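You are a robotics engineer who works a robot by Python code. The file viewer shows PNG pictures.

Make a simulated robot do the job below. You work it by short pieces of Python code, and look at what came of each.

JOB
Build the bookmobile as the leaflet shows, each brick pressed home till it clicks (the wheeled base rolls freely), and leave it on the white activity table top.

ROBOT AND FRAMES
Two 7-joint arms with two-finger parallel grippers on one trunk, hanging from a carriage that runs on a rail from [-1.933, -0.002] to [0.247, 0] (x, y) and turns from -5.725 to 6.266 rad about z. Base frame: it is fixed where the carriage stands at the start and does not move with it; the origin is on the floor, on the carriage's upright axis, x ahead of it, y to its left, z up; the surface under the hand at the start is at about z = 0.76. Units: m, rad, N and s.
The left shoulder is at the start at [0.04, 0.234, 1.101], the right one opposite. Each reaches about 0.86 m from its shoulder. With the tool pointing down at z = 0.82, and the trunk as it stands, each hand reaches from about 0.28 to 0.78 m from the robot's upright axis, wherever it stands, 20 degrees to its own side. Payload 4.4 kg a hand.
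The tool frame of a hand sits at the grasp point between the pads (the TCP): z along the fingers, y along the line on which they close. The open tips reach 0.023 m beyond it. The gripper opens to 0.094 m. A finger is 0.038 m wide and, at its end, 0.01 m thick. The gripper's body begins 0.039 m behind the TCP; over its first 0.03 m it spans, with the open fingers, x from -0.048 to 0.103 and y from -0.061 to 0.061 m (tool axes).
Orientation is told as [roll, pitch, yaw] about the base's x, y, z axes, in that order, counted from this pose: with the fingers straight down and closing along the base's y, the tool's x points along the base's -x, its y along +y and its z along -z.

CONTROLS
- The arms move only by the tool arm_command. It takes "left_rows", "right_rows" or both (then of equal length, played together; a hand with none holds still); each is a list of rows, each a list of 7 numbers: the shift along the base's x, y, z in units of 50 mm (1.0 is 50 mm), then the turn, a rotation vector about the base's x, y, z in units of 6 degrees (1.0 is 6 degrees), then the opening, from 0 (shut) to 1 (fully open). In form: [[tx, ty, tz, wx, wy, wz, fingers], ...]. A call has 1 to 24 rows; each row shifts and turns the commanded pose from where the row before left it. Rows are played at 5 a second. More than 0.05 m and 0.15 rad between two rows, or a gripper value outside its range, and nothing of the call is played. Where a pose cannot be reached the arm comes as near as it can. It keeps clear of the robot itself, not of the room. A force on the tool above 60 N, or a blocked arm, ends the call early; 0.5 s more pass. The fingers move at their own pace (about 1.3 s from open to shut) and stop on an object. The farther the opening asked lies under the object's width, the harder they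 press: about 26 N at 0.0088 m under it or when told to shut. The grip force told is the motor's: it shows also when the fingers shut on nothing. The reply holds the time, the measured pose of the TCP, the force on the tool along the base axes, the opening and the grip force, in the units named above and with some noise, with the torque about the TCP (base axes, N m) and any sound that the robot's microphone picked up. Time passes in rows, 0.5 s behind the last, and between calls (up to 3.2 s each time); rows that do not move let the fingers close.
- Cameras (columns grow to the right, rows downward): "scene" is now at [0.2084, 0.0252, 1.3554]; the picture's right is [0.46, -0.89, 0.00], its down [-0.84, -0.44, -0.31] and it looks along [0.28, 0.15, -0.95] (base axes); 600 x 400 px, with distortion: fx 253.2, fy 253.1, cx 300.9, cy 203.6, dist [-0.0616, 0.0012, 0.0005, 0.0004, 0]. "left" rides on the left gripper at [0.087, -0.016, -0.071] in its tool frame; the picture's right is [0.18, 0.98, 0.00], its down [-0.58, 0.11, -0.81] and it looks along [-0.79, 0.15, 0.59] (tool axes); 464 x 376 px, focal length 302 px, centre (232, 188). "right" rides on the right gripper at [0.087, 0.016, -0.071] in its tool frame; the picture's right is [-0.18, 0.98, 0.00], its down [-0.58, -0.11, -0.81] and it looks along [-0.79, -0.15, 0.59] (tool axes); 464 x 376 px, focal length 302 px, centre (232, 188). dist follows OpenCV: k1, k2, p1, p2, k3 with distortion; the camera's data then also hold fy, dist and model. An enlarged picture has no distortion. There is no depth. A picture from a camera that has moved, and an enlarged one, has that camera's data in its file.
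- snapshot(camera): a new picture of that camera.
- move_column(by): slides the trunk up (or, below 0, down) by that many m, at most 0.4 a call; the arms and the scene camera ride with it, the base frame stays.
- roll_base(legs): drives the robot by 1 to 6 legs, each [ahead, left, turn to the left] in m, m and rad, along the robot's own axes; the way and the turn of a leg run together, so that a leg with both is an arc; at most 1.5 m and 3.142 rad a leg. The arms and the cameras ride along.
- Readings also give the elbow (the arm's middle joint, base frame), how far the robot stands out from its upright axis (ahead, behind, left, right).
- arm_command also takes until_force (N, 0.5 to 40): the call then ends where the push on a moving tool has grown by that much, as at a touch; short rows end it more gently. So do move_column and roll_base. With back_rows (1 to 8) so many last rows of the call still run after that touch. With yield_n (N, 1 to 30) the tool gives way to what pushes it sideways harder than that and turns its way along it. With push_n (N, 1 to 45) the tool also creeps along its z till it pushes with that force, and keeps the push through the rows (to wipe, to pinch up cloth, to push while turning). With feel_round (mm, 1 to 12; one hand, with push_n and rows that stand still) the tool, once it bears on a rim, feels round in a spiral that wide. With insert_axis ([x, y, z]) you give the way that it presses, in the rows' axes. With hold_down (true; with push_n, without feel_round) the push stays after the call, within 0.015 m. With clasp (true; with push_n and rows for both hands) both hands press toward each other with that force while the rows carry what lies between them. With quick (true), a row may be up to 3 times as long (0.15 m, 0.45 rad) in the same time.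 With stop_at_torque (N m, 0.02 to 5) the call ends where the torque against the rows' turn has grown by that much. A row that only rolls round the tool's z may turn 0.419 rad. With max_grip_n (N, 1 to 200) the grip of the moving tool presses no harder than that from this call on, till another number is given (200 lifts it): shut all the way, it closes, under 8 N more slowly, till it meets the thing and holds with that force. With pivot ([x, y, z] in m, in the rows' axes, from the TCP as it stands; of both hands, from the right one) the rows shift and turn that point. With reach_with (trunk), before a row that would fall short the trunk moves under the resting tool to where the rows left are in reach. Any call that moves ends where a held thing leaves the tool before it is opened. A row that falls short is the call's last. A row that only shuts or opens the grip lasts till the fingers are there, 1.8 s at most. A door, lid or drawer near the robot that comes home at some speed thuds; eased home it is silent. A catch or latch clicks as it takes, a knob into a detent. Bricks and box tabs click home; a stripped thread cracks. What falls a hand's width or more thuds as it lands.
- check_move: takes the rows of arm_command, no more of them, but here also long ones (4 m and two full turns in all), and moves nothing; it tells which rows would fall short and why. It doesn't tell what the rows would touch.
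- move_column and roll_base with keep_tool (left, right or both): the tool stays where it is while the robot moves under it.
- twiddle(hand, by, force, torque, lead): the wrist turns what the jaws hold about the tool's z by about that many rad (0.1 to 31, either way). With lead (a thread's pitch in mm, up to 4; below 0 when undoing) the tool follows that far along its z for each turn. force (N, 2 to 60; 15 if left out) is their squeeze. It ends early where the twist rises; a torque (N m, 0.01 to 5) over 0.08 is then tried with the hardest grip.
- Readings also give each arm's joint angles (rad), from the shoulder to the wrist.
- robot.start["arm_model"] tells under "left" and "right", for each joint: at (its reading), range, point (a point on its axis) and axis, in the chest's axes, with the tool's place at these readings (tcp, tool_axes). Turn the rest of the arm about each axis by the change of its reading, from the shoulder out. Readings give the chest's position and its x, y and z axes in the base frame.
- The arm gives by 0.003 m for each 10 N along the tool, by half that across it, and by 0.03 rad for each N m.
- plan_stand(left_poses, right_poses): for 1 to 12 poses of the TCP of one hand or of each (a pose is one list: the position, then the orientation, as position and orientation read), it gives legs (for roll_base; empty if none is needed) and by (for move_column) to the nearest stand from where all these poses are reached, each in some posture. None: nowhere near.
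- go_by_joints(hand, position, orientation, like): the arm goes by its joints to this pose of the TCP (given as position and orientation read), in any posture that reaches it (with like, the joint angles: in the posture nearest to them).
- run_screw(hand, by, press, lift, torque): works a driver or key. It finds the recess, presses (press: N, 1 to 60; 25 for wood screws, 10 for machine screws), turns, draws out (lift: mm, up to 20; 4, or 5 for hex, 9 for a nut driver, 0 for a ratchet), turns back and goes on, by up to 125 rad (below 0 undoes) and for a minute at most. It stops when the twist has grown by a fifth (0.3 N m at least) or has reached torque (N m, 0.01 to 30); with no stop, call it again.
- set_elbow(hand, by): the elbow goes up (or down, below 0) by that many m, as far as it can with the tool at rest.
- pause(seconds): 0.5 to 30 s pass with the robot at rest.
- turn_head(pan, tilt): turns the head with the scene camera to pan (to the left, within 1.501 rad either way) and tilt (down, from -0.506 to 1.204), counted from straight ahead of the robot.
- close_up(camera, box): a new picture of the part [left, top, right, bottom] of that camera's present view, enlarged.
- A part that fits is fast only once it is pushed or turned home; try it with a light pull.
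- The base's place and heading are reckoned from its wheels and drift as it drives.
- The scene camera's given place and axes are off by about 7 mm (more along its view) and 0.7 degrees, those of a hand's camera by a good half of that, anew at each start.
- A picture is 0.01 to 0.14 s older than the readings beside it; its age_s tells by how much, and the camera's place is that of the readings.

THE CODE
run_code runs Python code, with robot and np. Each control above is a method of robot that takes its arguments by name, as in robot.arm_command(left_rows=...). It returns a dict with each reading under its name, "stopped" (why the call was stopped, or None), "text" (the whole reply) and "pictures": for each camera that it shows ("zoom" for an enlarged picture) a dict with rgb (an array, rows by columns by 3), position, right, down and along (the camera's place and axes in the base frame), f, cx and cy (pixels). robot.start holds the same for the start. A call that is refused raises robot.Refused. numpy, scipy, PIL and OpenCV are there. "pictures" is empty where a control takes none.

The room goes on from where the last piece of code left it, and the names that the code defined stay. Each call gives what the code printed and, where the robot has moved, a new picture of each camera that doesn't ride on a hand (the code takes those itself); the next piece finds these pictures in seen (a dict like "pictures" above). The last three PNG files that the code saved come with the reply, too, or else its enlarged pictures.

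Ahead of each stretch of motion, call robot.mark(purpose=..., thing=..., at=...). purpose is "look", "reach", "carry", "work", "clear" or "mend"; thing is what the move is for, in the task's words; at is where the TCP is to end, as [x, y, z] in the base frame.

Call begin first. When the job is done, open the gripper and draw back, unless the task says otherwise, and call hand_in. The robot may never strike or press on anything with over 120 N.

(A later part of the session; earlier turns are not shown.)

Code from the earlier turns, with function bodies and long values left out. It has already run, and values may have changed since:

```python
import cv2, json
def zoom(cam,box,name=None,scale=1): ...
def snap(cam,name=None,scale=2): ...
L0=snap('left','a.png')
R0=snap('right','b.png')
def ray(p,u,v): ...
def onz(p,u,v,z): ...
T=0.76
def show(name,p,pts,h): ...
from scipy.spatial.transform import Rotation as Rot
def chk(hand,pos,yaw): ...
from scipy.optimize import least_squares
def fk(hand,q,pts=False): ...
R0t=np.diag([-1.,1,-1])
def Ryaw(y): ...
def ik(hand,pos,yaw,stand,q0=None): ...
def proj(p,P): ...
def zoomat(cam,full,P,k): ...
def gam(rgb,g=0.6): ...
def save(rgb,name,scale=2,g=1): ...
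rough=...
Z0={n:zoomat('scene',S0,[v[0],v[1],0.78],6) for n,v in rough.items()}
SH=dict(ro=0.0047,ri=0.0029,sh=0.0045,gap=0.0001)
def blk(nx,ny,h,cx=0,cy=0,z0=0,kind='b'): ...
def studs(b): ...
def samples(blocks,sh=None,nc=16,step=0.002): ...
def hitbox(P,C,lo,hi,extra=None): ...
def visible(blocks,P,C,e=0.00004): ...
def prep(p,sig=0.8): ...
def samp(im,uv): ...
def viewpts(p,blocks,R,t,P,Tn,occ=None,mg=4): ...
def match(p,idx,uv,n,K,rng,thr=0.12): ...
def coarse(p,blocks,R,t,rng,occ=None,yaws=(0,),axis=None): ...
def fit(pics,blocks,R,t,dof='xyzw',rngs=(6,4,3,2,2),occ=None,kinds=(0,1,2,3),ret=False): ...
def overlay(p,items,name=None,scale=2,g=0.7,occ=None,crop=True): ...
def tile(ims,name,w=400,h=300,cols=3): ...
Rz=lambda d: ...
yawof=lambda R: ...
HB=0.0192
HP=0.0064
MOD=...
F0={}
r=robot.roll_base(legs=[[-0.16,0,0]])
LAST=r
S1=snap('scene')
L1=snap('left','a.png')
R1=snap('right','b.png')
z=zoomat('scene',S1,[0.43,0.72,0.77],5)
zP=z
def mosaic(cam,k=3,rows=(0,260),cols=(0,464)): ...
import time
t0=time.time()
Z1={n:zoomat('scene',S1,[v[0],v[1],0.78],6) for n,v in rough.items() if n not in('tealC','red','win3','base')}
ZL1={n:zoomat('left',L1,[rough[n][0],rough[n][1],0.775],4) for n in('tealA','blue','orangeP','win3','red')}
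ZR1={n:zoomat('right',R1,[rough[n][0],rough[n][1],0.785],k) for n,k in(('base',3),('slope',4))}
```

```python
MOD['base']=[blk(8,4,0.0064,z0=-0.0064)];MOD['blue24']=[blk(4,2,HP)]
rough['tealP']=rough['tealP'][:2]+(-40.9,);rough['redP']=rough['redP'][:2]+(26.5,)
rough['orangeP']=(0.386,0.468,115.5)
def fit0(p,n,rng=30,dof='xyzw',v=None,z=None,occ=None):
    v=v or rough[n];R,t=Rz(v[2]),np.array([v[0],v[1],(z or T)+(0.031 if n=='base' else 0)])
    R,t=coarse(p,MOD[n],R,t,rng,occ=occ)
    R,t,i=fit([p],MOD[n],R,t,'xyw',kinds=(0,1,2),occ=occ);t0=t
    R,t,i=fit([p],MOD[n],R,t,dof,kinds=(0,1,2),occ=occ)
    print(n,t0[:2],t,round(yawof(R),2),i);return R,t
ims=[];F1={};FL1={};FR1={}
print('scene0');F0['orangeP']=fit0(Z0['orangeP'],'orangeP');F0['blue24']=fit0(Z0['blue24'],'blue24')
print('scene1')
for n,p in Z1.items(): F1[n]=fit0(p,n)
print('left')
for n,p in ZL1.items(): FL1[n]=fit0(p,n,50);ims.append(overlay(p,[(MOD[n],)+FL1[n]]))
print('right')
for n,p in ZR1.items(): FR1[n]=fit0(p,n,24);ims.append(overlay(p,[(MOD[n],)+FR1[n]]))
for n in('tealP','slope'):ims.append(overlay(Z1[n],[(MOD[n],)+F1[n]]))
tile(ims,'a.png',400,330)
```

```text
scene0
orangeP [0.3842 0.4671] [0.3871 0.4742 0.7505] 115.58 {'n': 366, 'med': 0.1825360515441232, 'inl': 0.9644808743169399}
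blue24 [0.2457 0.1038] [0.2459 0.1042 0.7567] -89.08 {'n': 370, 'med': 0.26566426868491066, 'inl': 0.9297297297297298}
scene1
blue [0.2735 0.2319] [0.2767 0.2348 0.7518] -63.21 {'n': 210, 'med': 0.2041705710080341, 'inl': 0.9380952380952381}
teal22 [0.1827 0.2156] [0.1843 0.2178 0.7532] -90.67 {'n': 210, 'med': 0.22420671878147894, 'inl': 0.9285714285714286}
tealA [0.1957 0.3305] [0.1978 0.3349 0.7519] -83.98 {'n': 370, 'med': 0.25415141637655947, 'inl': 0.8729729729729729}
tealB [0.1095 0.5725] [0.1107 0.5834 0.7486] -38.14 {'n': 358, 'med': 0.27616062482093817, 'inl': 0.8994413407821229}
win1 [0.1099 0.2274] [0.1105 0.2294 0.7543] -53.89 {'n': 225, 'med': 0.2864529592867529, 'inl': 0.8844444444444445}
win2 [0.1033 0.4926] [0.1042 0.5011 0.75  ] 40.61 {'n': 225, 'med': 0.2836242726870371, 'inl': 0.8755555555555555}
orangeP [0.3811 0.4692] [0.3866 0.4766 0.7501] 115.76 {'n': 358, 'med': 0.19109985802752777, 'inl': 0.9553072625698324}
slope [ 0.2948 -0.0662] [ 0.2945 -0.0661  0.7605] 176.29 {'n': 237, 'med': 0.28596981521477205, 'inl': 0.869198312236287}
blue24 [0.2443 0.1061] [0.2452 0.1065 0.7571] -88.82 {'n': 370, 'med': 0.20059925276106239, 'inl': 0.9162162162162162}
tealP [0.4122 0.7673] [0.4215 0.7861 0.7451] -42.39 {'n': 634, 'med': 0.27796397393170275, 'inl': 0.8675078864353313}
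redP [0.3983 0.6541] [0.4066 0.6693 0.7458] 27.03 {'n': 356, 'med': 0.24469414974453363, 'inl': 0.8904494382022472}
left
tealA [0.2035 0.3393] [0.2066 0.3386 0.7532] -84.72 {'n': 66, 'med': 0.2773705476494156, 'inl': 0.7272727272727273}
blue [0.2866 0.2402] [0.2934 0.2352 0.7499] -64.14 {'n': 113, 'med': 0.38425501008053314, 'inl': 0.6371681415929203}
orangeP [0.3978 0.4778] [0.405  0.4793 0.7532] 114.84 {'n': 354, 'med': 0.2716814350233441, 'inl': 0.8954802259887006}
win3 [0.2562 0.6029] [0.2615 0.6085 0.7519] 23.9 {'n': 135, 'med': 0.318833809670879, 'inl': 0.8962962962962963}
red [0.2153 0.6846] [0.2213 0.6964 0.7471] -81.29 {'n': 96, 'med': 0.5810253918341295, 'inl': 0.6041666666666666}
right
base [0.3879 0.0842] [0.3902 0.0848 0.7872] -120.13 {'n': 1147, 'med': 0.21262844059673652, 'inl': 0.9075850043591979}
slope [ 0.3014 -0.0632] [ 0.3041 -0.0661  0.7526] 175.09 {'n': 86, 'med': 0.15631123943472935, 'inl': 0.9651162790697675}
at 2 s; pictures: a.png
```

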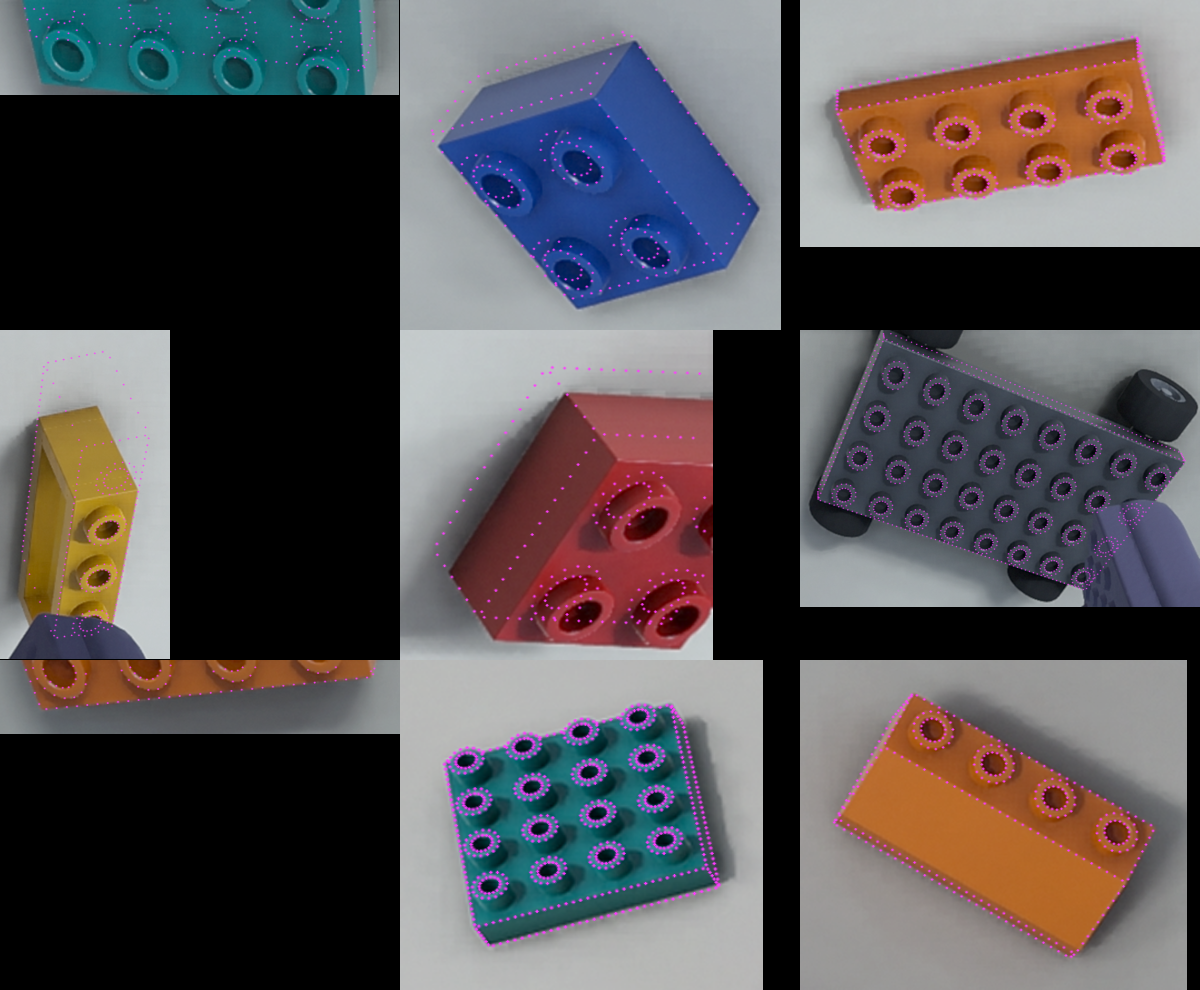

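```python
T=0.754
ims=[]
for n,p in ZL1.items():
    R,t=F1.get(n,F0[n]);FL1[n]=fit0(p,n,44,v=(t[0]+0.016,t[1]+0.001,yawof(R)-0.9));ims.append(overlay(p,[(MOD[n],)+FL1[n]]))
tile(ims,'a.png',400,330)
```

```text
tealA [0.2149 0.3396] [0.2146 0.3397 0.7545] -84.58 {'n': 193, 'med': 0.25129042221039843, 'inl': 0.9067357512953368}
blue [0.292  0.2385] [0.2929 0.2378 0.7528] -63.77 {'n': 204, 'med': 0.3336638858168016, 'inl': 0.8137254901960784}
orangeP [0.4041 0.4791] [0.4049 0.4793 0.7532] 114.86 {'n': 354, 'med': 0.25225884436491663, 'inl': 0.8983050847457628}
win3 [0.2748 0.6136] [0.2768 0.6158 0.7508] 23.92 {'n': 163, 'med': 0.31303125877646143, 'inl': 0.8404907975460123}
red [0.2213 0.6958] [0.223  0.6991 0.7506] -82.2 {'n': 144, 'med': 0.3395147929633806, 'inl': 0.7847222222222222}
at 2 s; pictures: a.png
```

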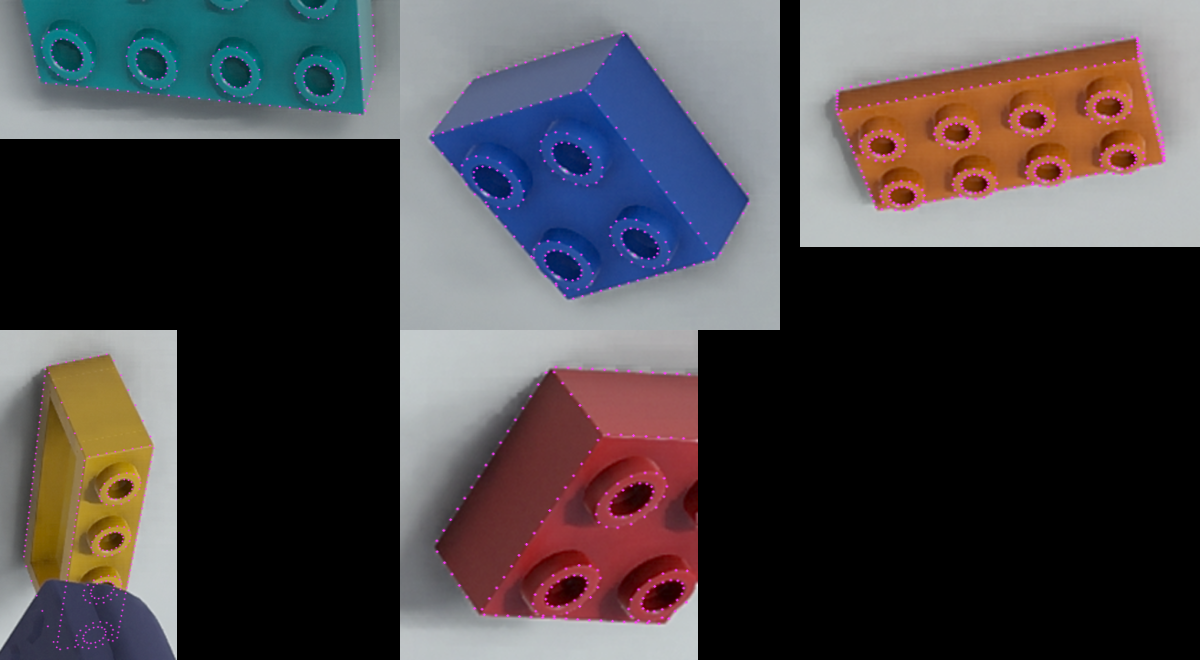

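```python
def Rof(o): return Rot.from_euler('xyz',o).as_matrix()@R0t
def meas(hand,r=None):
    r=r or LAST;return np.array(r[hand+'_position'],float),Rof(r[hand+'_orientation'])
CMD={h:list(meas(h))+[1.0] for h in('left','right')}
LOG=[]
def bez(C,s):
    C=[np.array(c,float) for c in C]
    while len(C)>1: C=[a*(1-s)+b*s for a,b in zip(C[:-1],C[1:])]
    return C[0]
def curve(W,rad=0.06):
    W=[np.array(w,float) for w in W];pts=[W[0]]
    for i in range(1,len(W)-1):
        a,b,c=W[i-1:i+2];la=np.linalg.norm(b-a);lc=np.linalg.norm(c-b)
        ra=min(rad,la*0.5);rc=min(rad,lc*0.5)
        pts+=[bez([b+(a-b)/la*ra,b,b+(c-b)/lc*rc],s) for s in np.linspace(0,1,20)]
    pts=np.array(pts+[W[-1]]);L=np.r_[0,np.cumsum(np.linalg.norm(np.diff(pts,axis=0),axis=1))+1e-12*np.arange(1,len(pts))]
    return pts,L
def prof(n):
    k=min(4,max(1,n/3));i=np.arange(n)+.5;v=np.minimum(1,np.minimum(i,n-i)/k);return np.cumsum(v)/v.sum()
def plan(hand,W,R=None,op=None,n=None,rwin=(0,1),owin=(0,1),vmax=0.042,rad=0.06):
    p0,Rc,o0=CMD[hand];pts,L=curve([p0]+list(W),rad);R=Rc if R is None else R;op=o0 if op is None else op
    rv=Rot.from_matrix(R@Rc.T).as_rotvec()
    def mk(n):
        s=prof(n);P=np.c_[[np.interp(s*L[-1],L,pts[:,k]) for k in range(3)]].T
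        a=np.clip((s-rwin[0])/(rwin[1]-rwin[0]),0,1);b=np.clip((s-owin[0])/(owin[1]-owin[0]),0,1)
        return np.c_[np.diff(np.vstack([p0,P]),axis=0)/0.05,np.diff(np.r_[0,a])[:,None]*np.degrees(rv)/6,o0+(op-o0)*b]
    if n: return mk(n)
    for n in range(2,80):
        rows=mk(n)
        if np.linalg.norm(rows[:,:3],axis=1).max()*0.05<=vmax and np.linalg.norm(rows[:,3:6],axis=1).max()*6<=8.2: return rows
def brief(r,hands):
    print('t',r['clock'],'stopped:',r['stopped'],{k:v for k,v in r.items() if k not in robot.start and k!='text'})
    for h in hands: print(' ',h,'pos',r[h+'_position'],'cmd',CMD[h][0],'ori',r[h+'_orientation'],'F',r[h+'_contact_force'],'M',r[h+'_torque'],'open',r[h+'_opening'],'grip',r[h+'_grasp_force'],'\n    q',r[h+'_joint angles'],'elbow',r[h+'_elbow'],'chest',r['chest position'])
def play(check=False,**kw):
    global LAST
    hands=[h for h in('left','right') if h in kw];rows={h:np.array(kw.pop(h),float) for h in hands}
    N=len(rows[hands[0]])
    for a in range(0,N,24):
        args={h+'_rows':rows[h][a:a+24].tolist() for h in hands}
        if check:
            c=robot.check_move(**args)['text']
            if 'every row' not in c: raise RuntimeError(c)
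        r=robot.arm_command(**args,**kw);LAST=r
        for h in hands:
            for row in rows[h][a:a+24]:
                CMD[h][0]=CMD[h][0]+row[:3]*0.05;CMD[h][1]=Rot.from_rotvec(np.radians(row[3:6]*6)).as_matrix()@CMD[h][1];CMD[h][2]=row[6]
            if r['stopped'] or 'push_n' in kw: CMD[h][0],CMD[h][1]=meas(h)
        LOG.append({k:v for k,v in r.items() if k!='pictures'})
        brief(r,hands)
        if r['stopped']: break
    return r
def both(la,ra):
    n=max(len(plan('left',**la)),len(plan('right',**ra)));return dict(left=plan('left',n=n,**la),right=plan('right',n=n,**ra))
RD1=LAST
robot.mark(purpose='reach',thing='first teal 2x4 brick',at=[0.212,0.338,0.785])
r=play(check=True,**both(dict(W=[(0.212,0.338,0.90),(0.212,0.338,0.845)],R=Ryaw(5.4)),dict(W=[(0.27,-0.19,0.96)],R=Ryaw(-4))))
print(r['text']);print(list(r['pictures']))
L2=snap('left','a.png')
```

```text
t 3.9 stopped: None {"left joints allow a turn about the tool's z of": [4.014, -2.094], "right joints allow a turn about the tool's z of": [1.571, -4.363]}
  left pos [0.2093, 0.337, 0.8444] cmd [0.212 0.338 0.845] ori [0.002, -0.003, 0.095] F [0.8, 0.0, -0.6] M [0.03, -0.05, 0.01] open 0.0941 grip 0.1 
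    q [0.513, 1.157, -0.651, 2.269, 1.229, -1.724, 0.988] elbow [-0.0165, 0.5698, 0.9697] chest [-0.1561, 0.0001, 1.1006]
  right pos [0.2721, -0.1904, 0.9616] cmd [ 0.27 -0.19  0.96] ori [0.002, 0.0, -0.07] F [0.1, -0.1, 0.0] M [0.01, -0.01, 0.0] open 0.0938 grip 0.1 
    q [1.471, 0.853, -1.377, 2.154, 1.583, -1.705, 1.375] elbow [0.1578, -0.4963, 1.0808] chest [-0.1561, 0.0001, 1.1006]
clock: 3.9
left_position: [0.2093, 0.337, 0.8444]
left_orientation: [0.002, -0.003, 0.095]
left_contact_force: [0.8, 0.0, -0.6]
left_torque: [0.03, -0.05, 0.01]
left_opening: 0.0941
left_grasp_force: 0.1
left_joint angles: [0.513, 1.157, -0.651, 2.269, 1.229, -1.724, 0.988]
left_elbow: [-0.0165, 0.5698, 0.9697]
right_position: [0.2721, -0.1904, 0.9616]
right_orientation: [0.002, 0.0, -0.07]
right_contact_force: [0.1, -0.1, 0.0]
right_torque: [0.01, -0.01, 0.0]
right_opening: 0.0938
right_grasp_force: 0.1
right_joint angles: [1.471, 0.853, -1.377, 2.154, 1.583, -1.705, 1.375]
right_elbow: [0.1578, -0.4963, 1.0808]
left joints allow a turn about the tool's z of: [4.014, -2.094]
right joints allow a turn about the tool's z of: [1.571, -4.363]
trunk travel left (down, up): [-0.238, 0.532]
robot x, y, heading: [-0.1522, -0.0007, 0.01]
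stands out: [0.476, 0.094, 0.651, 0.568]
chest position: [-0.1561, 0.0001, 1.1006]
chest axes: [[1.0, 0.0098, 0.0001], [-0.0098, 1.0, 0.0001], [-0.0001, -0.0001, 1.0]]
head pan, tilt: [0.48, 1.251]
[]
at 4 s; pictures: scene, a.png
```

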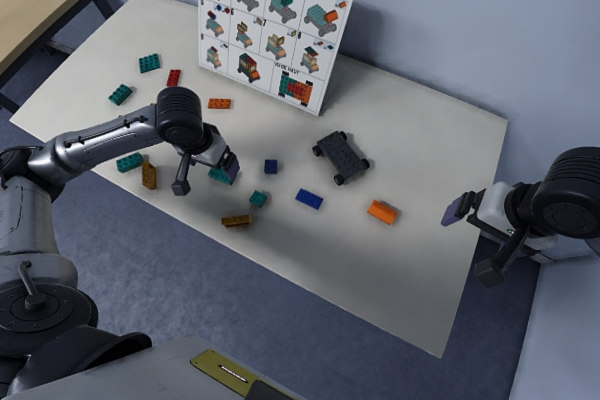

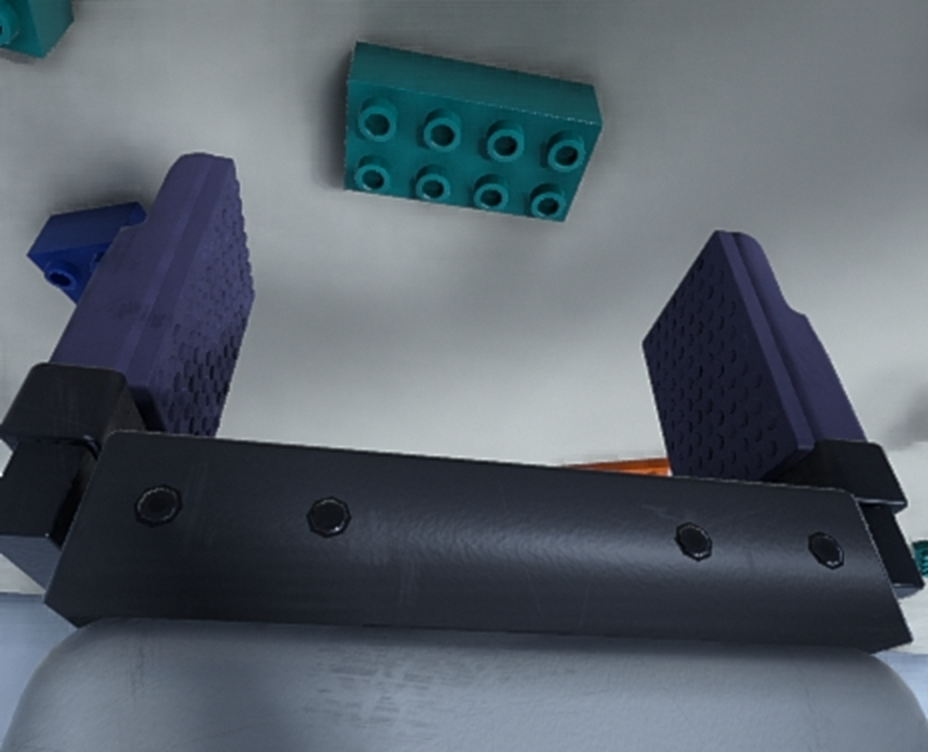

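```python
S2=seen['scene'];RD2=LAST
print('wall',onz(S2,540,265,0),onz(S2,510,398,0))
ZL2=zoom('left',[160,4,314,129])
Z2={n:zoomat('scene',S2,[rough[n][0],rough[n][1],0.78],k) for n,k in(('base',5.5),('tealC',6))}
R,t=fit0(ZL2,'tealA',30,v=(0.213,0.339,-84.6))
R,t,i=fit([ZL2],MOD['tealA'],R,t,'xyzabw',ret=True);print(t,Rot.from_matrix(R).as_euler('xyz',degrees=True),i['med'],i['inl'])
def shapefit(info,R,t,nx,ny,h0,kind='b'):
    def f(x):
        sh=dict(ro=x[6]*1e-3,ri=x[7]*1e-3,sh=x[8]*1e-3,gap=x[9]*1e-3);P=samples([blk(nx,ny,x[10]*1e-3,kind=kind)],sh)[0]
        R2=R@cv2.Rodrigues(x[3:6]*.02)[0];t2=t+x[:3]*1e-3
        return np.concatenate([w*((proj(p,P[i]@R2.T+t2)-q)*n).sum(1) for p,i,q,n,w in info['M']])
    s=least_squares(f,np.r_[np.zeros(6),SH['ro']*1e3,SH['ri']*1e3,SH['sh']*1e3,SH['gap']*1e3,h0*1e3],loss='cauchy',f_scale=0.5)
    print(s.x,np.median(np.abs(s.fun)))
shapefit(i,R,t,4,2,HB)
FL2=(R,t)
overlay(ZL2,[(MOD['tealA'],R,t)],'a.png',3)
G=[zoom('left',[20,60,174,185]),zoom('left',[290,100,444,225]),zoom('left',[40,175,194,300]),zoom('left',[300,195,454,320])]
tile([gam(p['rgb'],.6) for p in G],'b.png',696,564,2)
print([(p['f'],p['cx'],p['cy']) for p in G])
```

```text
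wall [ 0.7571 -1.1012  0.    ] [ 0.0505 -1.1215  0.    ]
tealA [0.2161 0.3406] [0.2159 0.3406 0.7543] -84.49 {'n': 349, 'med': 0.41051074289487344, 'inl': 0.7564469914040115}
[0.2166 0.3406 0.7539] [  0.9353  -0.0719 -84.5667] 0.4148792255763135 0.7012987012987013
[-0.8076 -0.2629  1.3974 -0.4293 -0.2031 -0.0439  4.63    2.9131  4.2767  0.2872 18.8603] 0.15972714304027266
[(909.3, 638.1, 385.0), (909.3, -174.1, 264.7), (909.3, 577.9, 39.1), (909.3, -204.2, -21.1)]
at 4 s; pictures: a.png, b.png
```

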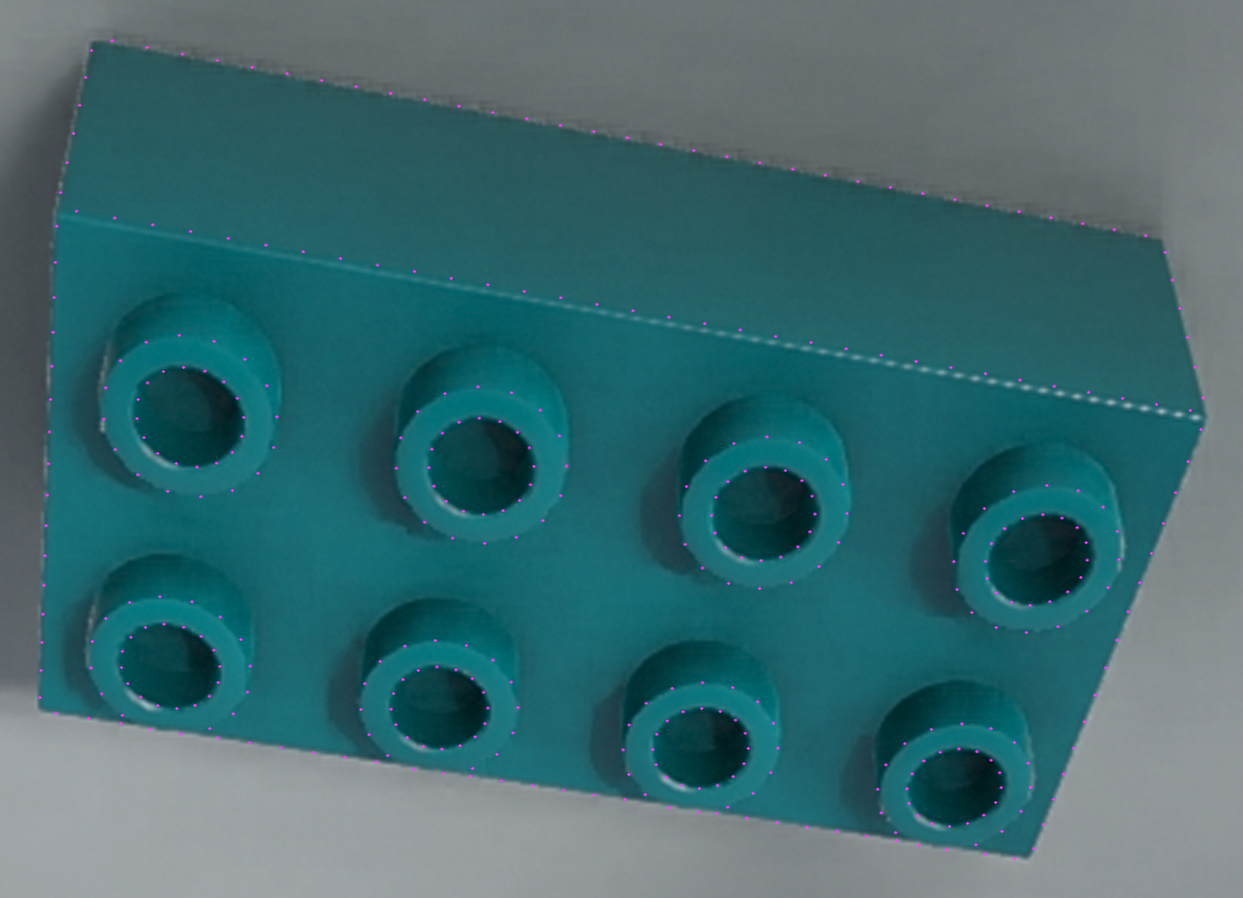

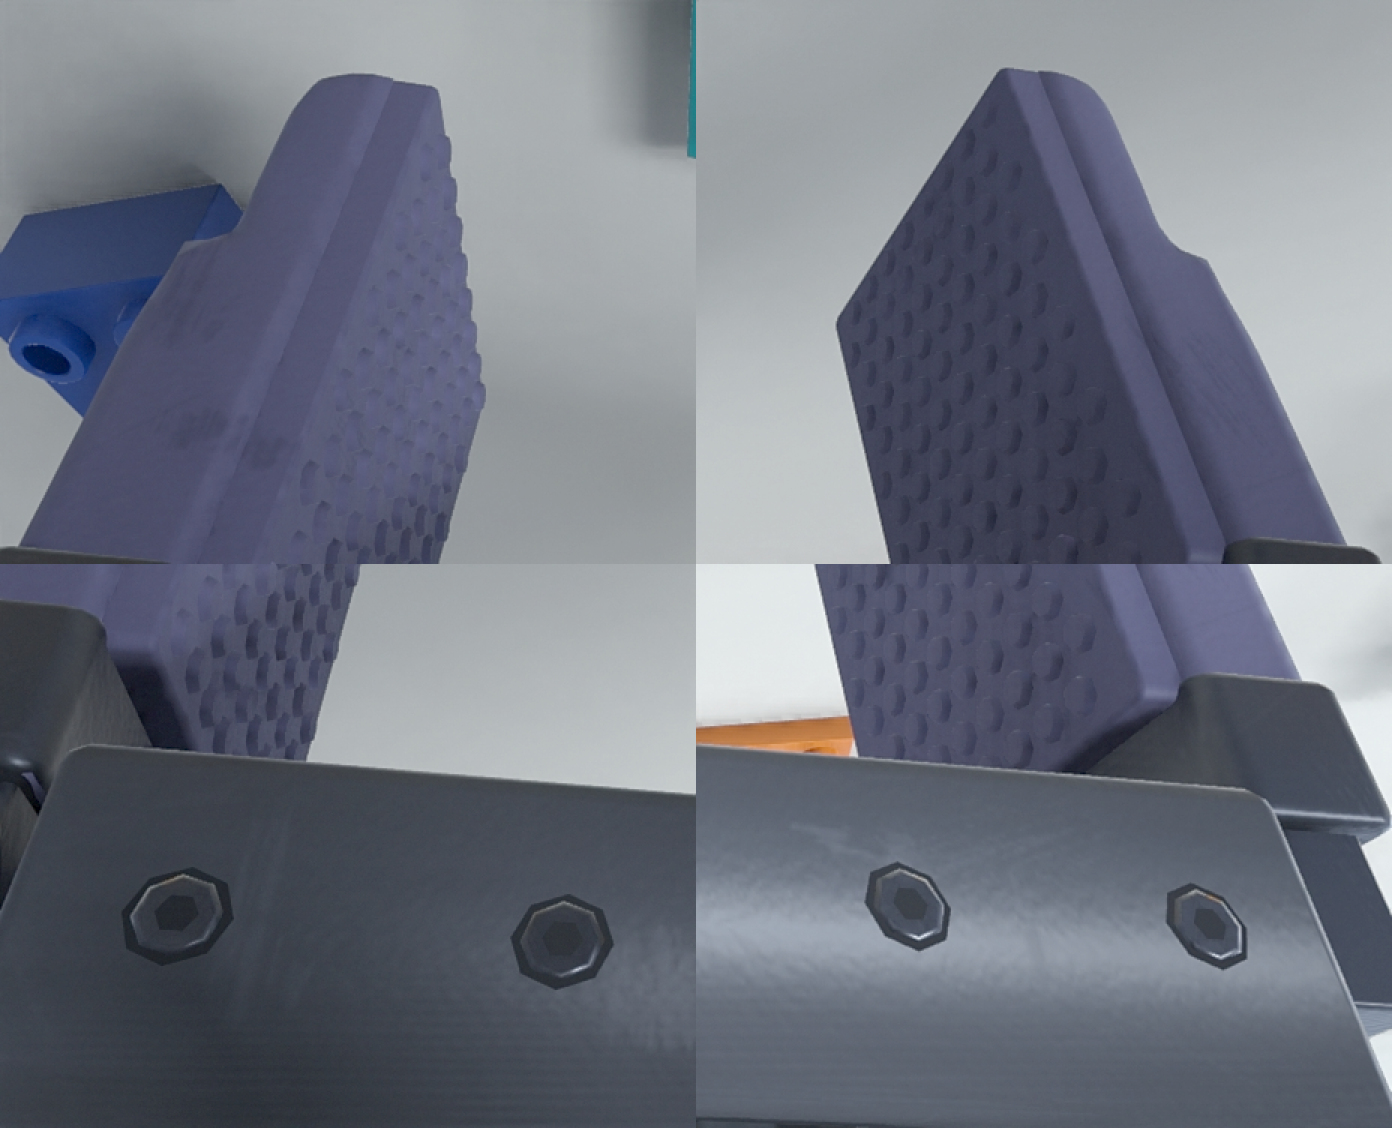

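```python
SH.update(ro=0.00463,ri=0.00291,sh=0.0043,gap=0.00027)
def camR(p):
    M=np.c_[p['right'],p['down'],p['along']];U,_,V=np.linalg.svd(M);return U@V
def nominal(hand):
    s=1 if hand=='left' else -1
    a=np.array([-0.7920,0.1490*s,0.5920]);a/=np.linalg.norm(a);rr=np.cross([0,0,-1],a);rr/=np.linalg.norm(rr)
    return np.c_[rr,np.cross(a,rr),a],np.array([0.0873,-0.0164*s,-0.071])
NOM={h:nominal(h) for h in('left','right')};print(NOM['left'])
def nxy(p,u,v,s=1.5): return np.array([(u/s-p['cx'])/p['f'],(v/s-p['cy'])/p['f']])
GP={'left':[(nxy(G[0],437,87),nxy(G[1],307,68)),(nxy(G[0],480,402),nxy(G[1],140,320)),(nxy(G[2],177,350),nxy(G[3],511,362)),(nxy(G[2],562,378),nxy(G[3],212,342)),(nxy(G[2],153,86),nxy(G[3],447,133))]}
def gripres(hand,Rc,tc,g):
    pts=[(g[0],g[1],g[2]),(-g[0],g[1],g[2]),(g[3],g[4],g[5]),(g[3],g[6],g[5]),(g[7],g[1],g[8])];out=[]
    for (a,b),P,sg in zip(GP[hand],pts,(2,4,0.7,0.7,3)):
        for o,s in((a,-1),(b,1)):
            c=Rc.T@(np.array([P[0],s*P[1],P[2]])*1e-3-tc);out+=list((c[:2]/c[2]-o)*909/sg)
    return np.r_[out,(g[1]-47.4)/0.4,(g[2]-22.8)/0.5]
g0=np.array([16,47.4,22.8,25,40,-50,20,19,-25.])
def f(x):
    Rc=NOM['left'][0]@cv2.Rodrigues(np.radians(x[3:6]))[0];tc=NOM['left'][1]+x[:3]*1e-3
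    return np.r_[gripres('left',Rc,tc,x[6:]),x[:3]/3,x[3:6]/0.3]
s=least_squares(f,np.r_[np.zeros(6),g0]);print(s.x,s.fun);print(np.sqrt(np.diag(np.linalg.inv(s.jac.T@s.jac))))
```

```text
(array([[ 0.1849, -0.5818, -0.792 ],
       [ 0.9828,  0.1095,  0.149 ],
       [ 0.    , -0.8059,  0.592 ]]), array([ 0.0873, -0.0164, -0.071 ]))
[  2.0847  -1.7014  -2.5773  -0.0289  -0.1853   0.3898  18.2614  47.2247  22.8716  25.6459  38.9669 -46.9705  21.3835  18.167  -27.7631] [-0.165  -0.1494  0.0693  0.2237  0.2203 -0.4124  0.0679  0.3799 -0.2311  0.7459 -0.2697  0.2691  0.2713 -1.1193  0.2267  0.1158 -0.0227 -0.0845
 -0.0276  0.0935 -0.4383  0.1432  0.6949 -0.5671 -0.8591 -0.0963 -0.6176  1.2994]
[0.968  0.3616 1.0246 0.2835 0.1489 0.0693 0.3653 0.3755 0.4938 0.824  0.4721 0.8335 0.2643 0.6288 0.7551]
at 4 s; pictures: none, as the robot has not moved
```

```python
GR=[zoom('right',[20,95,174,220]),zoom('right',[290,55,444,180]),zoom('right',[10,190,164,315]),zoom('right',[265,160,419,285])]
tile([gam(p['rgb'],.6) for p in GR],'b.png',696,564,2)
```

```text
at 4 s; pictures: b.png
```

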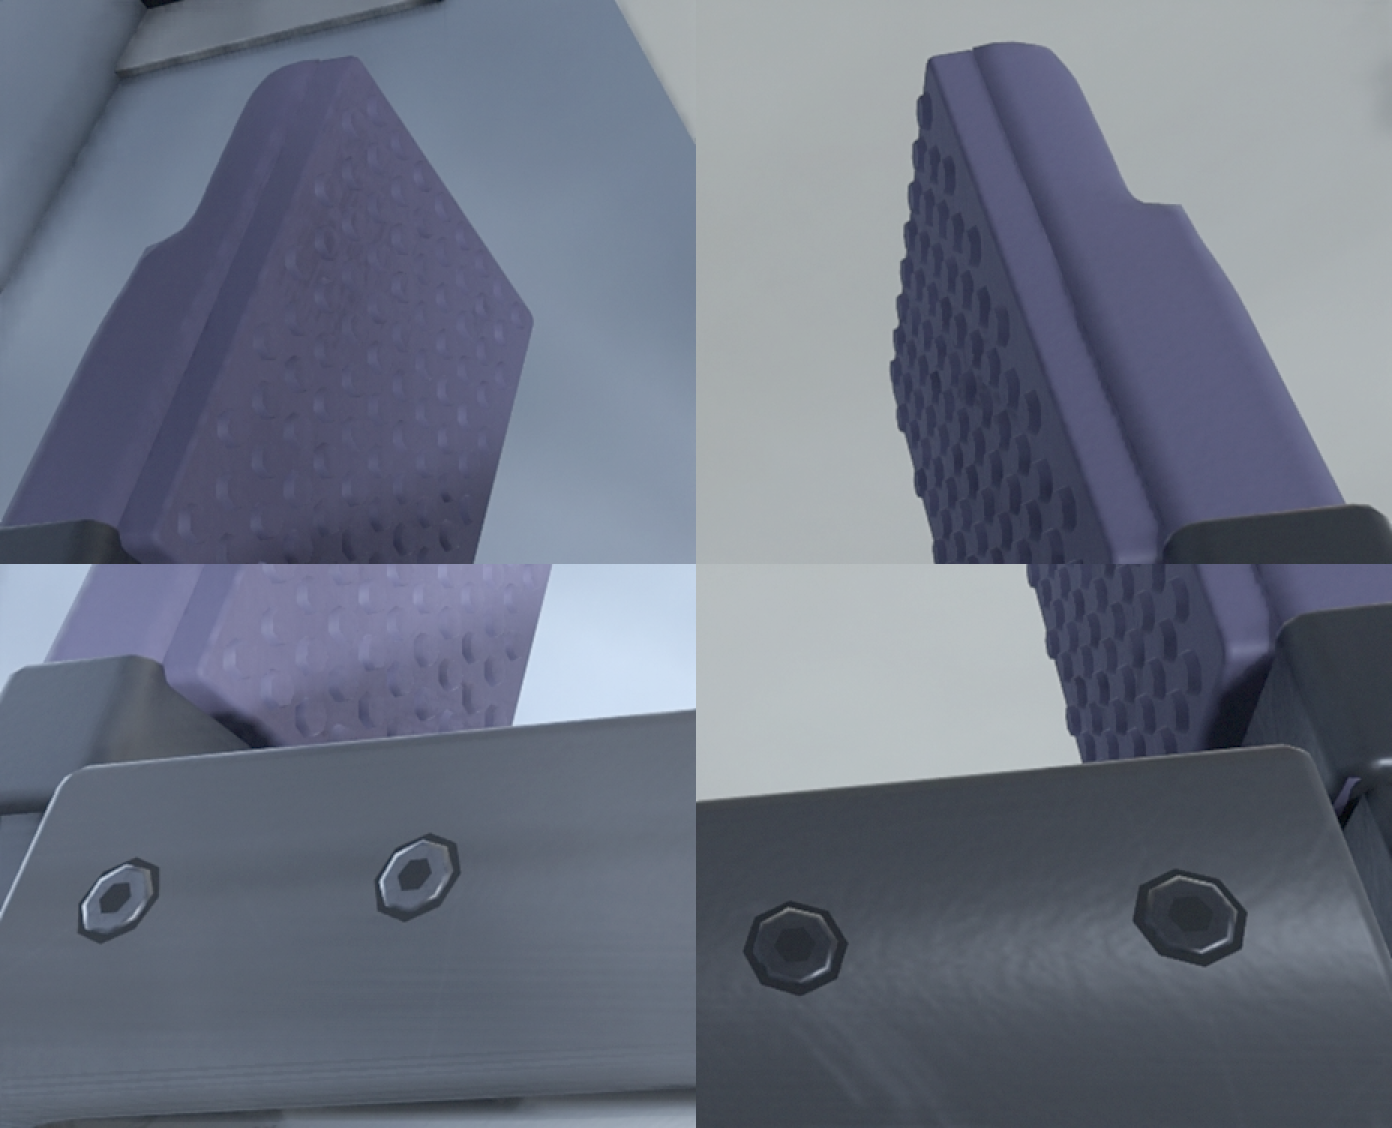

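```python
GP['right']=[(nxy(GR[0],357,57),nxy(GR[1],233,58)),(nxy(GR[0],533,317),nxy(GR[1],197,378)),(nxy(GR[2],115,333),nxy(GR[3],495,349)),(nxy(GR[2],414,310),nxy(GR[3],99,380)),(nxy(GR[2],196,124),nxy(GR[3],529,88))]
OBS=[]
def addobs(shot,cam,name,pics,blocks,R,t,occ=None,raw=None,refit=True):
    R,t,i=fit(pics,blocks,R,t,'xyzabw',rngs=(3,2,2),occ=occ,ret=True);P=i['P']
    def f(y):
        R2=R@cv2.Rodrigues(y[3:])[0];t2=t+R@y[:3]
        return np.concatenate([w*((proj(p,P[k]@R2.T+t2)-q)*n).sum(1) for p,k,q,n,w in i['M']])
    f0=f(np.zeros(6));J=np.array([(f(np.eye(6)[k]*1e-6)-f0)/1e-6 for k in range(6)]).T
    J=J/np.sqrt(1+(f0/0.5)**2)[:,None];Hs=J.T@J/(0.35**2*max(1,len(f0)/25))
    Rc=camR(pics[0]);tc=np.array(pics[0]['position'])
    OBS[:]=[o for o in OBS if not(o['shot']==shot and o['name']==name)]
    raw=raw or pics[0].get('raw',pics[0])
    OBS.append(dict(shot=shot,cam=cam,name=name,Rr=camR(raw),tr=np.array(raw['position']),Rco=Rc.T@R,tco=Rc.T@(t-tc),S=np.linalg.cholesky(Hs).T))
    return R,t,i
for n in Z0: addobs('s0','scene',n,[Z0[n]],MOD[n],*F0[n])
for n in Z1: addobs('s1','scene',n,[Z1[n]],MOD[n],*F1[n])
for n in Z2:
    R,t=F0[n];R,t=fit0(Z2[n],n,12,v=(t[0],t[1]+0.002,yawof(R)),z=t[2]-(0.031 if n=='base' else 0));addobs('s1','scene',n,[Z2[n]],MOD[n],R,t,raw=S1)
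for n in ZL1: addobs('l1','left',n,[ZL1[n]],MOD[n],*FL1[n])
for n in ZR1: addobs('r1','right',n,[ZR1[n]],MOD[n],*FR1[n])
addobs('l2','left','tealA',[ZL2],MOD['tealA'],*FL2)
cams=['left','right','scene'];CAL={};WORLD={}
rod=lambda v: cv2.Rodrigues(np.asarray(v,float))[0]
logR=lambda R: Rot.from_matrix(R).as_rotvec()
def bundle(verbose=True):
    global T,BH
    names=sorted({o['name'] for o in OBS});shots=sorted({o['shot'] for o in OBS});init={}
    for o in OBS:
        R=o['Rr']@o['Rco'];t=o['tr']+o['Rr']@o['tco'];init[o['name']]=[t[0]*1e3,t[1]*1e3,yawof(R)]
    x0=np.r_[np.zeros(18),g0,757,34,np.ravel([init[n] for n in names]),np.zeros(6*len(shots))];a=29+3*len(names)
    def f(x,parts=False):
        out=[];per=[]
        for o in OBS:
            c=x[6*cams.index(o['cam']):][:6];s=x[a+6*shots.index(o['shot']):][:6];w=x[29+3*names.index(o['name']):][:3]
            Rc=rod(np.radians(s[3:]))@o['Rr']@rod(np.radians(c[3:]));tc=o['tr']+o['Rr']@c[:3]*1e-3+s[:3]*1e-3
            Rm=Rc@o['Rco'];tm=tc+Rc@o['tco'];tw=np.array([w[0],w[1],x[27]+(x[28] if o['name'].startswith('base') else 0)])*1e-3
            e=o['S']@np.r_[Rm.T@(tw-tm),logR(Rm.T@Rz(w[2]))];q=e@e;per.append(np.sqrt(q));out.append(e*np.sqrt(np.log1p(q/16)*16/(q+1e-12)))
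        for k,cm in enumerate(cams):
            c=x[6*k:][:6];out.append(np.r_[c[:3]/(3 if k<2 else 6),c[3:]/(0.3 if k<2 else 0.6)])
            if k<2: out.append(gripres(cm,NOM[cm][0]@rod(np.radians(c[3:])),NOM[cm][1]+NOM[cm][0]@c[:3]*1e-3,x[18:27]))
        for k,sn in enumerate(shots):
            s=x[a+6*k:][:6];out.append(s/(np.array([4,4,.6,.07,.07,.4]) if sn=='s0' or sn.startswith('x') else np.array([.7,.7,.7,.1,.1,.1])))
        return per if parts else np.concatenate(out)
    s=least_squares(f,x0,max_nfev=25);x=s.x;sd=np.sqrt(np.diag(np.linalg.inv(s.jac.T@s.jac)))
    for k,cm in enumerate(cams): CAL[cm]=x[6*k:][:6].copy();print(cm,np.round(CAL[cm],2),'sd',np.round(sd[6*k:][:6],2))
    T=x[27]*1e-3;BH=x[28]*1e-3;print('table',T,sd[27],'base h',BH,sd[28])
    for k,n in enumerate(names):
        WORLD[n]=np.array([x[29+3*k]*1e-3,x[30+3*k]*1e-3,x[31+3*k]])
        if verbose: print(n,WORLD[n],np.round(sd[29+3*k:][:3],2))
    print({o['shot']+o['name']:round(float(e),1) for o,e in zip(OBS,f(x,True)) if verbose or e>4})
    print({sn:np.round(x[a+6*k:][:6],2).tolist() for k,sn in enumerate(shots)})
bundle()
```

```text
base [0.3817 0.0861] [0.3815 0.0861 0.7919] -119.18 {'n': 1232, 'med': 0.21778744657934784, 'inl': 0.9082792207792207}
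tealC [0.2778 0.7761] [0.2765 0.7717 0.75  ] -2.61 {'n': 342, 'med': 0.27453080159607446, 'inl': 0.9152046783625731}
left [-1.23  0.59 -2.19 -0.04 -0.2   0.4 ] sd [0.18 0.39 0.79 0.09 0.09 0.05]
right [ 5.09  4.11 -0.47  0.11 -0.41 -0.05] sd [0.22 0.42 0.78 0.13 0.1  0.05]
scene [ 4.9  -9.72  6.08  0.34 -0.31  1.09] sd [1.   0.95 1.02 0.07 0.08 0.12]
table 0.756644317857892 0.7922520287568835 base h 0.03533069119440842 0.29850847810305503
base [   0.3929    0.0884 -120.3735] [0.76 0.56 0.1 ]
blue [  0.291    0.2378 -64.3492] [0.71 0.49 0.15]
blue24 [  0.2589   0.1117 -90.0414] [0.74 0.48 0.13]
orangeP [  0.4052   0.4772 114.3518] [0.78 0.59 0.13]
red [  0.2243   0.696  -82.5111] [0.94 0.58 0.22]
redP [ 0.4454  0.6823 23.5212] [13.31 11.35  4.67]
slope [  0.3058  -0.0617 174.7769] [0.87 0.52 0.1 ]
teal22 [  0.1994   0.2228 -91.5972] [0.71 0.47 0.18]
tealA [  0.2148   0.3391 -85.056 ] [0.71 0.47 0.1 ]
tealB [  0.1347   0.5954 -41.8997] [1.51 3.72 1.95]
tealC [ 0.3184  0.8018 -7.2078] [ 9.89 13.95  5.3 ]
tealP [  0.4718   0.8094 -46.6076] [20.99 19.9   6.5 ]
win1 [  0.1264   0.2358 -55.0591] [0.7  0.48 0.13]
win2 [ 0.1244  0.5058 39.8772] [0.78 0.5  0.14]
win3 [ 0.2772  0.613  23.7506] [0.86 0.55 0.15]
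{'s0base': 2.3, 's0blue': 1.6, 's0teal22': 2.6, 's0tealA': 3.8, 's0tealB': 148.6, 's0tealC': 439.8, 's0red': 1.3, 's0win1': 4.1, 's0win2': 2.3, 's0win3': 1.7, 's0orangeP': 2.0, 's0slope': 2.9, 's0blue24': 3.5, 's1blue': 2.3, 's1teal22': 1.2, 's1tealA': 1.5, 's1tealB': 132.8, 's1win1': 1.7, 's1win2': 2.4, 's1orangeP': 2.0, 's1slope': 3.9, 's1blue24': 1.6, 's1tealP': 401.8, 's1redP': 264.7, 's1base': 2.4, 's1tealC': 394.8, 'l1tealA': 5.5, 'l1blue': 2.6, 'l1orangeP': 1.4, 'l1win3': 8.9, 'l1red': 11.4, 'r1base': 11.7, 'r1slope': 2.0, 'l2tealA': 12.6}
{'l1': [1.25, 0.5, 0.11, -0.0, -0.08, 0.05], 'l2': [0.21, 0.33, -0.27, 0.04, 0.09, -0.06], 'r1': [0.21, 0.69, 0.29, 0.21, -0.05, -0.1], 's0': [-0.3, 0.1, -0.03, -0.01, 0.01, -0.0], 's1': [0.19, -0.12, -0.06, 0.03, -0.03, -0.03]}
at 4 s; pictures: none, as the robot has not moved
```

```python
import inspect
def floorS(o):
    C=np.linalg.inv(o['S0'].T@o['S0']);v=o['Rco'].T@o['tco']
    C[:3,:3]+=np.outer(v,v)*0.002**2+np.eye(3)*0.0001**2;C[3:,3:]+=np.diag(np.radians([0.25,0.25,0.08])**2)
    return np.linalg.cholesky(np.linalg.inv(C)).T
def bundle(verbose=True):
    global T,BH
    names=sorted({o['name'] for o in OBS});shots=sorted({o['shot'] for o in OBS});init={}
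    for o in OBS:
        if 'S0' not in o: o['S0']=o['S'];o['S']=floorS(o)
        c=CAL[o['cam']];Rc=o['Rr']@rod(np.radians(c[3:]))
        R=Rc@o['Rco'];t=o['tr']+o['Rr']@c[:3]*1e-3+Rc@o['tco'];init[o['name']]=[t[0]*1e3,t[1]*1e3,yawof(R)]
    x0=np.r_[np.ravel([CAL[c] for c in cams]),[18.26,47.2,22.9,25.6,39,-47,21.4,18.2,-27.8],T*1e3,BH*1e3,np.ravel([init[n] for n in names]),np.zeros(6*len(shots))];a=29+3*len(names)
    def f(x,parts=False):
        out=[];per=[]
        for o in OBS:
            c=x[6*cams.index(o['cam']):][:6];s=x[a+6*shots.index(o['shot']):][:6];w=x[29+3*names.index(o['name']):][:3]
            Rc=rod(np.radians(s[3:]))@o['Rr']@rod(np.radians(c[3:]));tc=o['tr']+o['Rr']@c[:3]*1e-3+s[:3]*1e-3
            Rm=Rc@o['Rco'];tm=tc+Rc@o['tco'];tw=np.array([w[0],w[1],x[27]+(x[28] if o['name'].startswith('base') else 0)])*1e-3
            E=Rm.T@rod([0,0,np.radians(w[2])])
            e=o['S']@np.r_[Rm.T@(tw-tm),(E[2,1]-E[1,2])/2,(E[0,2]-E[2,0])/2,(E[1,0]-E[0,1])/2];q=e@e;per.append(np.sqrt(q));out.append(e/(1+q/25)**.25)
        for k,cm in enumerate(cams):
            c=x[6*k:][:6];out.append(np.r_[c[:3]/(3 if k<2 else 6),c[3:]/(0.3 if k<2 else 0.6)])
            if k<2: out.append(gripres(cm,NOM[cm][0]@rod(np.radians(c[3:])),NOM[cm][1]+NOM[cm][0]@c[:3]*1e-3,x[18:27]))
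        for k,sn in enumerate(shots):
            s=x[a+6*k:][:6];out.append(s/(np.array([4,4,.6,.07,.07,.4]) if sn=='s0' or sn.startswith('x') else np.array([.7,.7,.7,.1,.1,.1])))
        return per if parts else np.concatenate(out)
    s=least_squares(f,x0,max_nfev=30);x=s.x;sd=np.sqrt(np.diag(np.linalg.inv(s.jac.T@s.jac)))
    for k,cm in enumerate(cams): CAL[cm]=x[6*k:][:6].copy();print(cm,np.round(CAL[cm],2),'sd',np.round(sd[6*k:][:6],2))
    T=x[27]*1e-3;BH=x[28]*1e-3;print('table %.4f (%.2f) base h %.4f (%.2f)'%(T,sd[27],BH,sd[28]))
    for k,n in enumerate(names):
        WORLD[n]=np.array([x[29+3*k]*1e-3,x[30+3*k]*1e-3,x[31+3*k]])
        if verbose: print(n,WORLD[n],np.round(sd[29+3*k:][:3],2))
    print({o['shot']+o['name']:round(float(e),1) for o,e in zip(OBS,f(x,True)) if verbose or e>4})
    print({sn:np.round(x[a+6*k:][:6],2).tolist() for k,sn in enumerate(shots)})
bundle()
def corr(p,cam):
    c=CAL[cam];Rr=camR(p);Rc=Rr@rod(np.radians(c[3:]));q=dict(p)
    q.update(position=np.array(p['position'])+Rr@c[:3]*1e-3,right=Rc[:,0],down=Rc[:,1],along=Rc[:,2],raw=p);return q
def toolof(p,hand):
    p=p.get('raw',p);Rt=camR(p)@NOM[hand][0].T;return np.array(p['position'])-Rt@NOM[hand][1],Rt
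q=corr(ZL2,'left');R,t=fit0(q,'tealA',16,v=WORLD['tealA'])
tp,tR=toolof(q,'left');print('tool by camera',tp,Rot.from_matrix(tR@R0t).as_euler('xyz'),'brick in tool',tR.T@(t-tp))
def fkw(hand,r):
    A=np.array(r['chest axes']).T;a,b=fk(hand,r[hand+'_joint angles']);return A@a+r['chest position'],A@b
for r_ in(robot.start,RD1,RD2):
    for h in('left','right'): a,b=fkw(h,r_);print(h,a,r_[h+'_position'],Rot.from_matrix(b@R0t).as_euler('xyz'))
```

```text
left [-1.34  0.94 -3.77  0.07 -0.13  0.38] sd [0.19 0.4  0.79 0.1  0.09 0.05]
right [ 5.08  4.4  -2.04  0.14 -0.37 -0.09] sd [0.23 0.43 0.79 0.13 0.11 0.05]
scene [ 5.67 -9.08  5.24  0.28 -0.39  0.93] sd [1.07 1.06 1.05 0.08 0.08 0.12]
table 0.7573 (0.81) base h 0.0347 (0.55)
base [   0.3914    0.0882 -120.2615] [0.8  0.6  0.11]
blue [  0.2889   0.2371 -64.238 ] [0.74 0.53 0.15]
blue24 [  0.2572   0.111  -89.875 ] [0.78 0.52 0.14]
orangeP [  0.4023   0.4767 114.4658] [0.82 0.62 0.16]
red [  0.2211   0.6951 -82.4332] [0.97 0.63 0.18]
redP [ 0.4233  0.6658 26.3496] [0.99 0.75 0.25]
slope [  0.3046  -0.0623 174.9517] [0.9  0.57 0.13]
teal22 [  0.1973   0.222  -91.4197] [0.74 0.51 0.19]
tealA [  0.2125   0.3382 -84.9675] [0.73 0.49 0.11]
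tealB [  0.1292   0.5865 -39.1718] [0.87 0.58 0.17]
tealC [ 0.2965  0.7749 -3.6522] [1.07 0.72 0.25]
tealP [  0.44     0.7822 -43.3029] [1.11 0.86 0.24]
win1 [  0.1244   0.2347 -54.9063] [0.73 0.52 0.14]
win2 [ 0.1217  0.5047 39.9615] [0.81 0.56 0.17]
win3 [ 0.2742  0.6123 23.7434] [0.9  0.58 0.15]
{'s0base': 1.7, 's0blue': 1.2, 's0teal22': 2.0, 's0tealA': 2.8, 's0tealB': 1.1, 's0tealC': 2.6, 's0red': 0.8, 's0win1': 2.2, 's0win2': 1.2, 's0win3': 1.0, 's0orangeP': 2.3, 's0slope': 1.7, 's0blue24': 3.2, 's1blue': 1.2, 's1teal22': 0.6, 's1tealA': 1.1, 's1tealB': 0.5, 's1win1': 1.6, 's1win2': 1.0, 's1orangeP': 2.6, 's1slope': 2.6, 's1blue24': 0.9, 's1tealP': 0.3, 's1redP': 1.0, 's1base': 2.0, 's1tealC': 2.9, 'l1tealA': 0.7, 'l1blue': 1.2, 'l1orangeP': 0.6, 'l1win3': 1.3, 'l1red': 2.2, 'r1base': 1.2, 'r1slope': 2.1, 'l2tealA': 1.7}
{'l1': [0.66, -0.05, 0.14, -0.03, -0.03, 0.07], 'l2': [-0.86, -0.22, -0.25, -0.01, 0.11, -0.02], 'r1': [0.04, 0.27, 0.14, 0.13, -0.03, -0.04], 's0': [-0.98, 0.38, -0.1, 0.0, -0.0, -0.03], 's1': [0.19, -0.01, 0.1, 0.01, 0.01, -0.02]}
Traceback (most recent call last):
  File "code21", line 43, in <module>
    q=corr(ZL2,'left');R,t=fit0(q,'tealA',16,v=WORLD['tealA'])
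                           ~~~~^^^^^^^^^^^^^^^^^^^^^^^^^^^^^^^
  File "code14", line 6, in fit0
    v=v or rough[n];R,t=Rz(v[2]),np.array([v[0],v[1],(z or T)+(0.031 if n=='base' else 0)])
      ^^^^^^^^^^^^^
ValueError: The truth value of an array with more than one element is ambiguous. Use a.any() or a.all()
at 4 s; pictures: none, as the robot has not moved
```

```python
q=corr(ZL2,'left');R,t=fit0(q,'tealA',16,v=tuple(WORLD['tealA']))
tp,tR=toolof(q,'left');print('tool by camera',tp,Rot.from_matrix(tR@R0t).as_euler('xyz'),'brick in tool',tR.T@(t-tp))
def fkw(hand,r):
    A=np.array(r['chest axes']).T;a,b=fk(hand,r[hand+'_joint angles']);return A@a+r['chest position'],A@b
for r_ in(robot.start,RD1,RD2):
    for h in('left','right'): a,b=fkw(h,r_);print(h,a,r_[h+'_position'],Rot.from_matrix(b@R0t).as_euler('xyz'))
print(toolof(L0,'left')[0],toolof(L1,'left')[0],toolof(R0,'right')[0],toolof(R1,'right')[0],toolof(GR[0],'right')[0])
```

```text
tealA [0.2137 0.3385] [0.2134 0.3384 0.7579] -84.9 {'n': 352, 'med': 0.2013975429352708, 'inl': 0.9176136363636364}
tool by camera [0.2099 0.3376 0.8439] [ 0.0019 -0.0055  0.0946] brick in tool [-0.003   0.0003  0.0861]
left [0.3199 0.4191 1.0153] [0.3209, 0.419, 1.0151] [-0.      0.002  -0.0016]
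right [0.4479 0.022  1.0144] [0.449, 0.0218, 1.0136] [-0.001  -0.     -0.0011]
left [0.1591 0.4224 1.0139] [0.1611, 0.4218, 1.0142] [-0.      0.0028  0.0082]
right [0.2915 0.0265 1.0137] [0.2916, 0.0256, 1.0131] [-0.0011 -0.0008  0.0098]
left [0.2088 0.3382 0.8444] [0.2093, 0.337, 0.8444] [ 0.0009 -0.0035  0.0962]
right [ 0.2721 -0.1899  0.9619] [0.2721, -0.1904, 0.9616] [ 0.0014  0.0015 -0.0696]
[0.3199 0.4181 1.0144] [0.16   0.422  1.0141] [0.4489 0.0208 1.0144] [0.2933 0.0247 1.0146] [ 0.2731 -0.1917  0.9626]
at 4 s; pictures: none, as the robot has not moved
```

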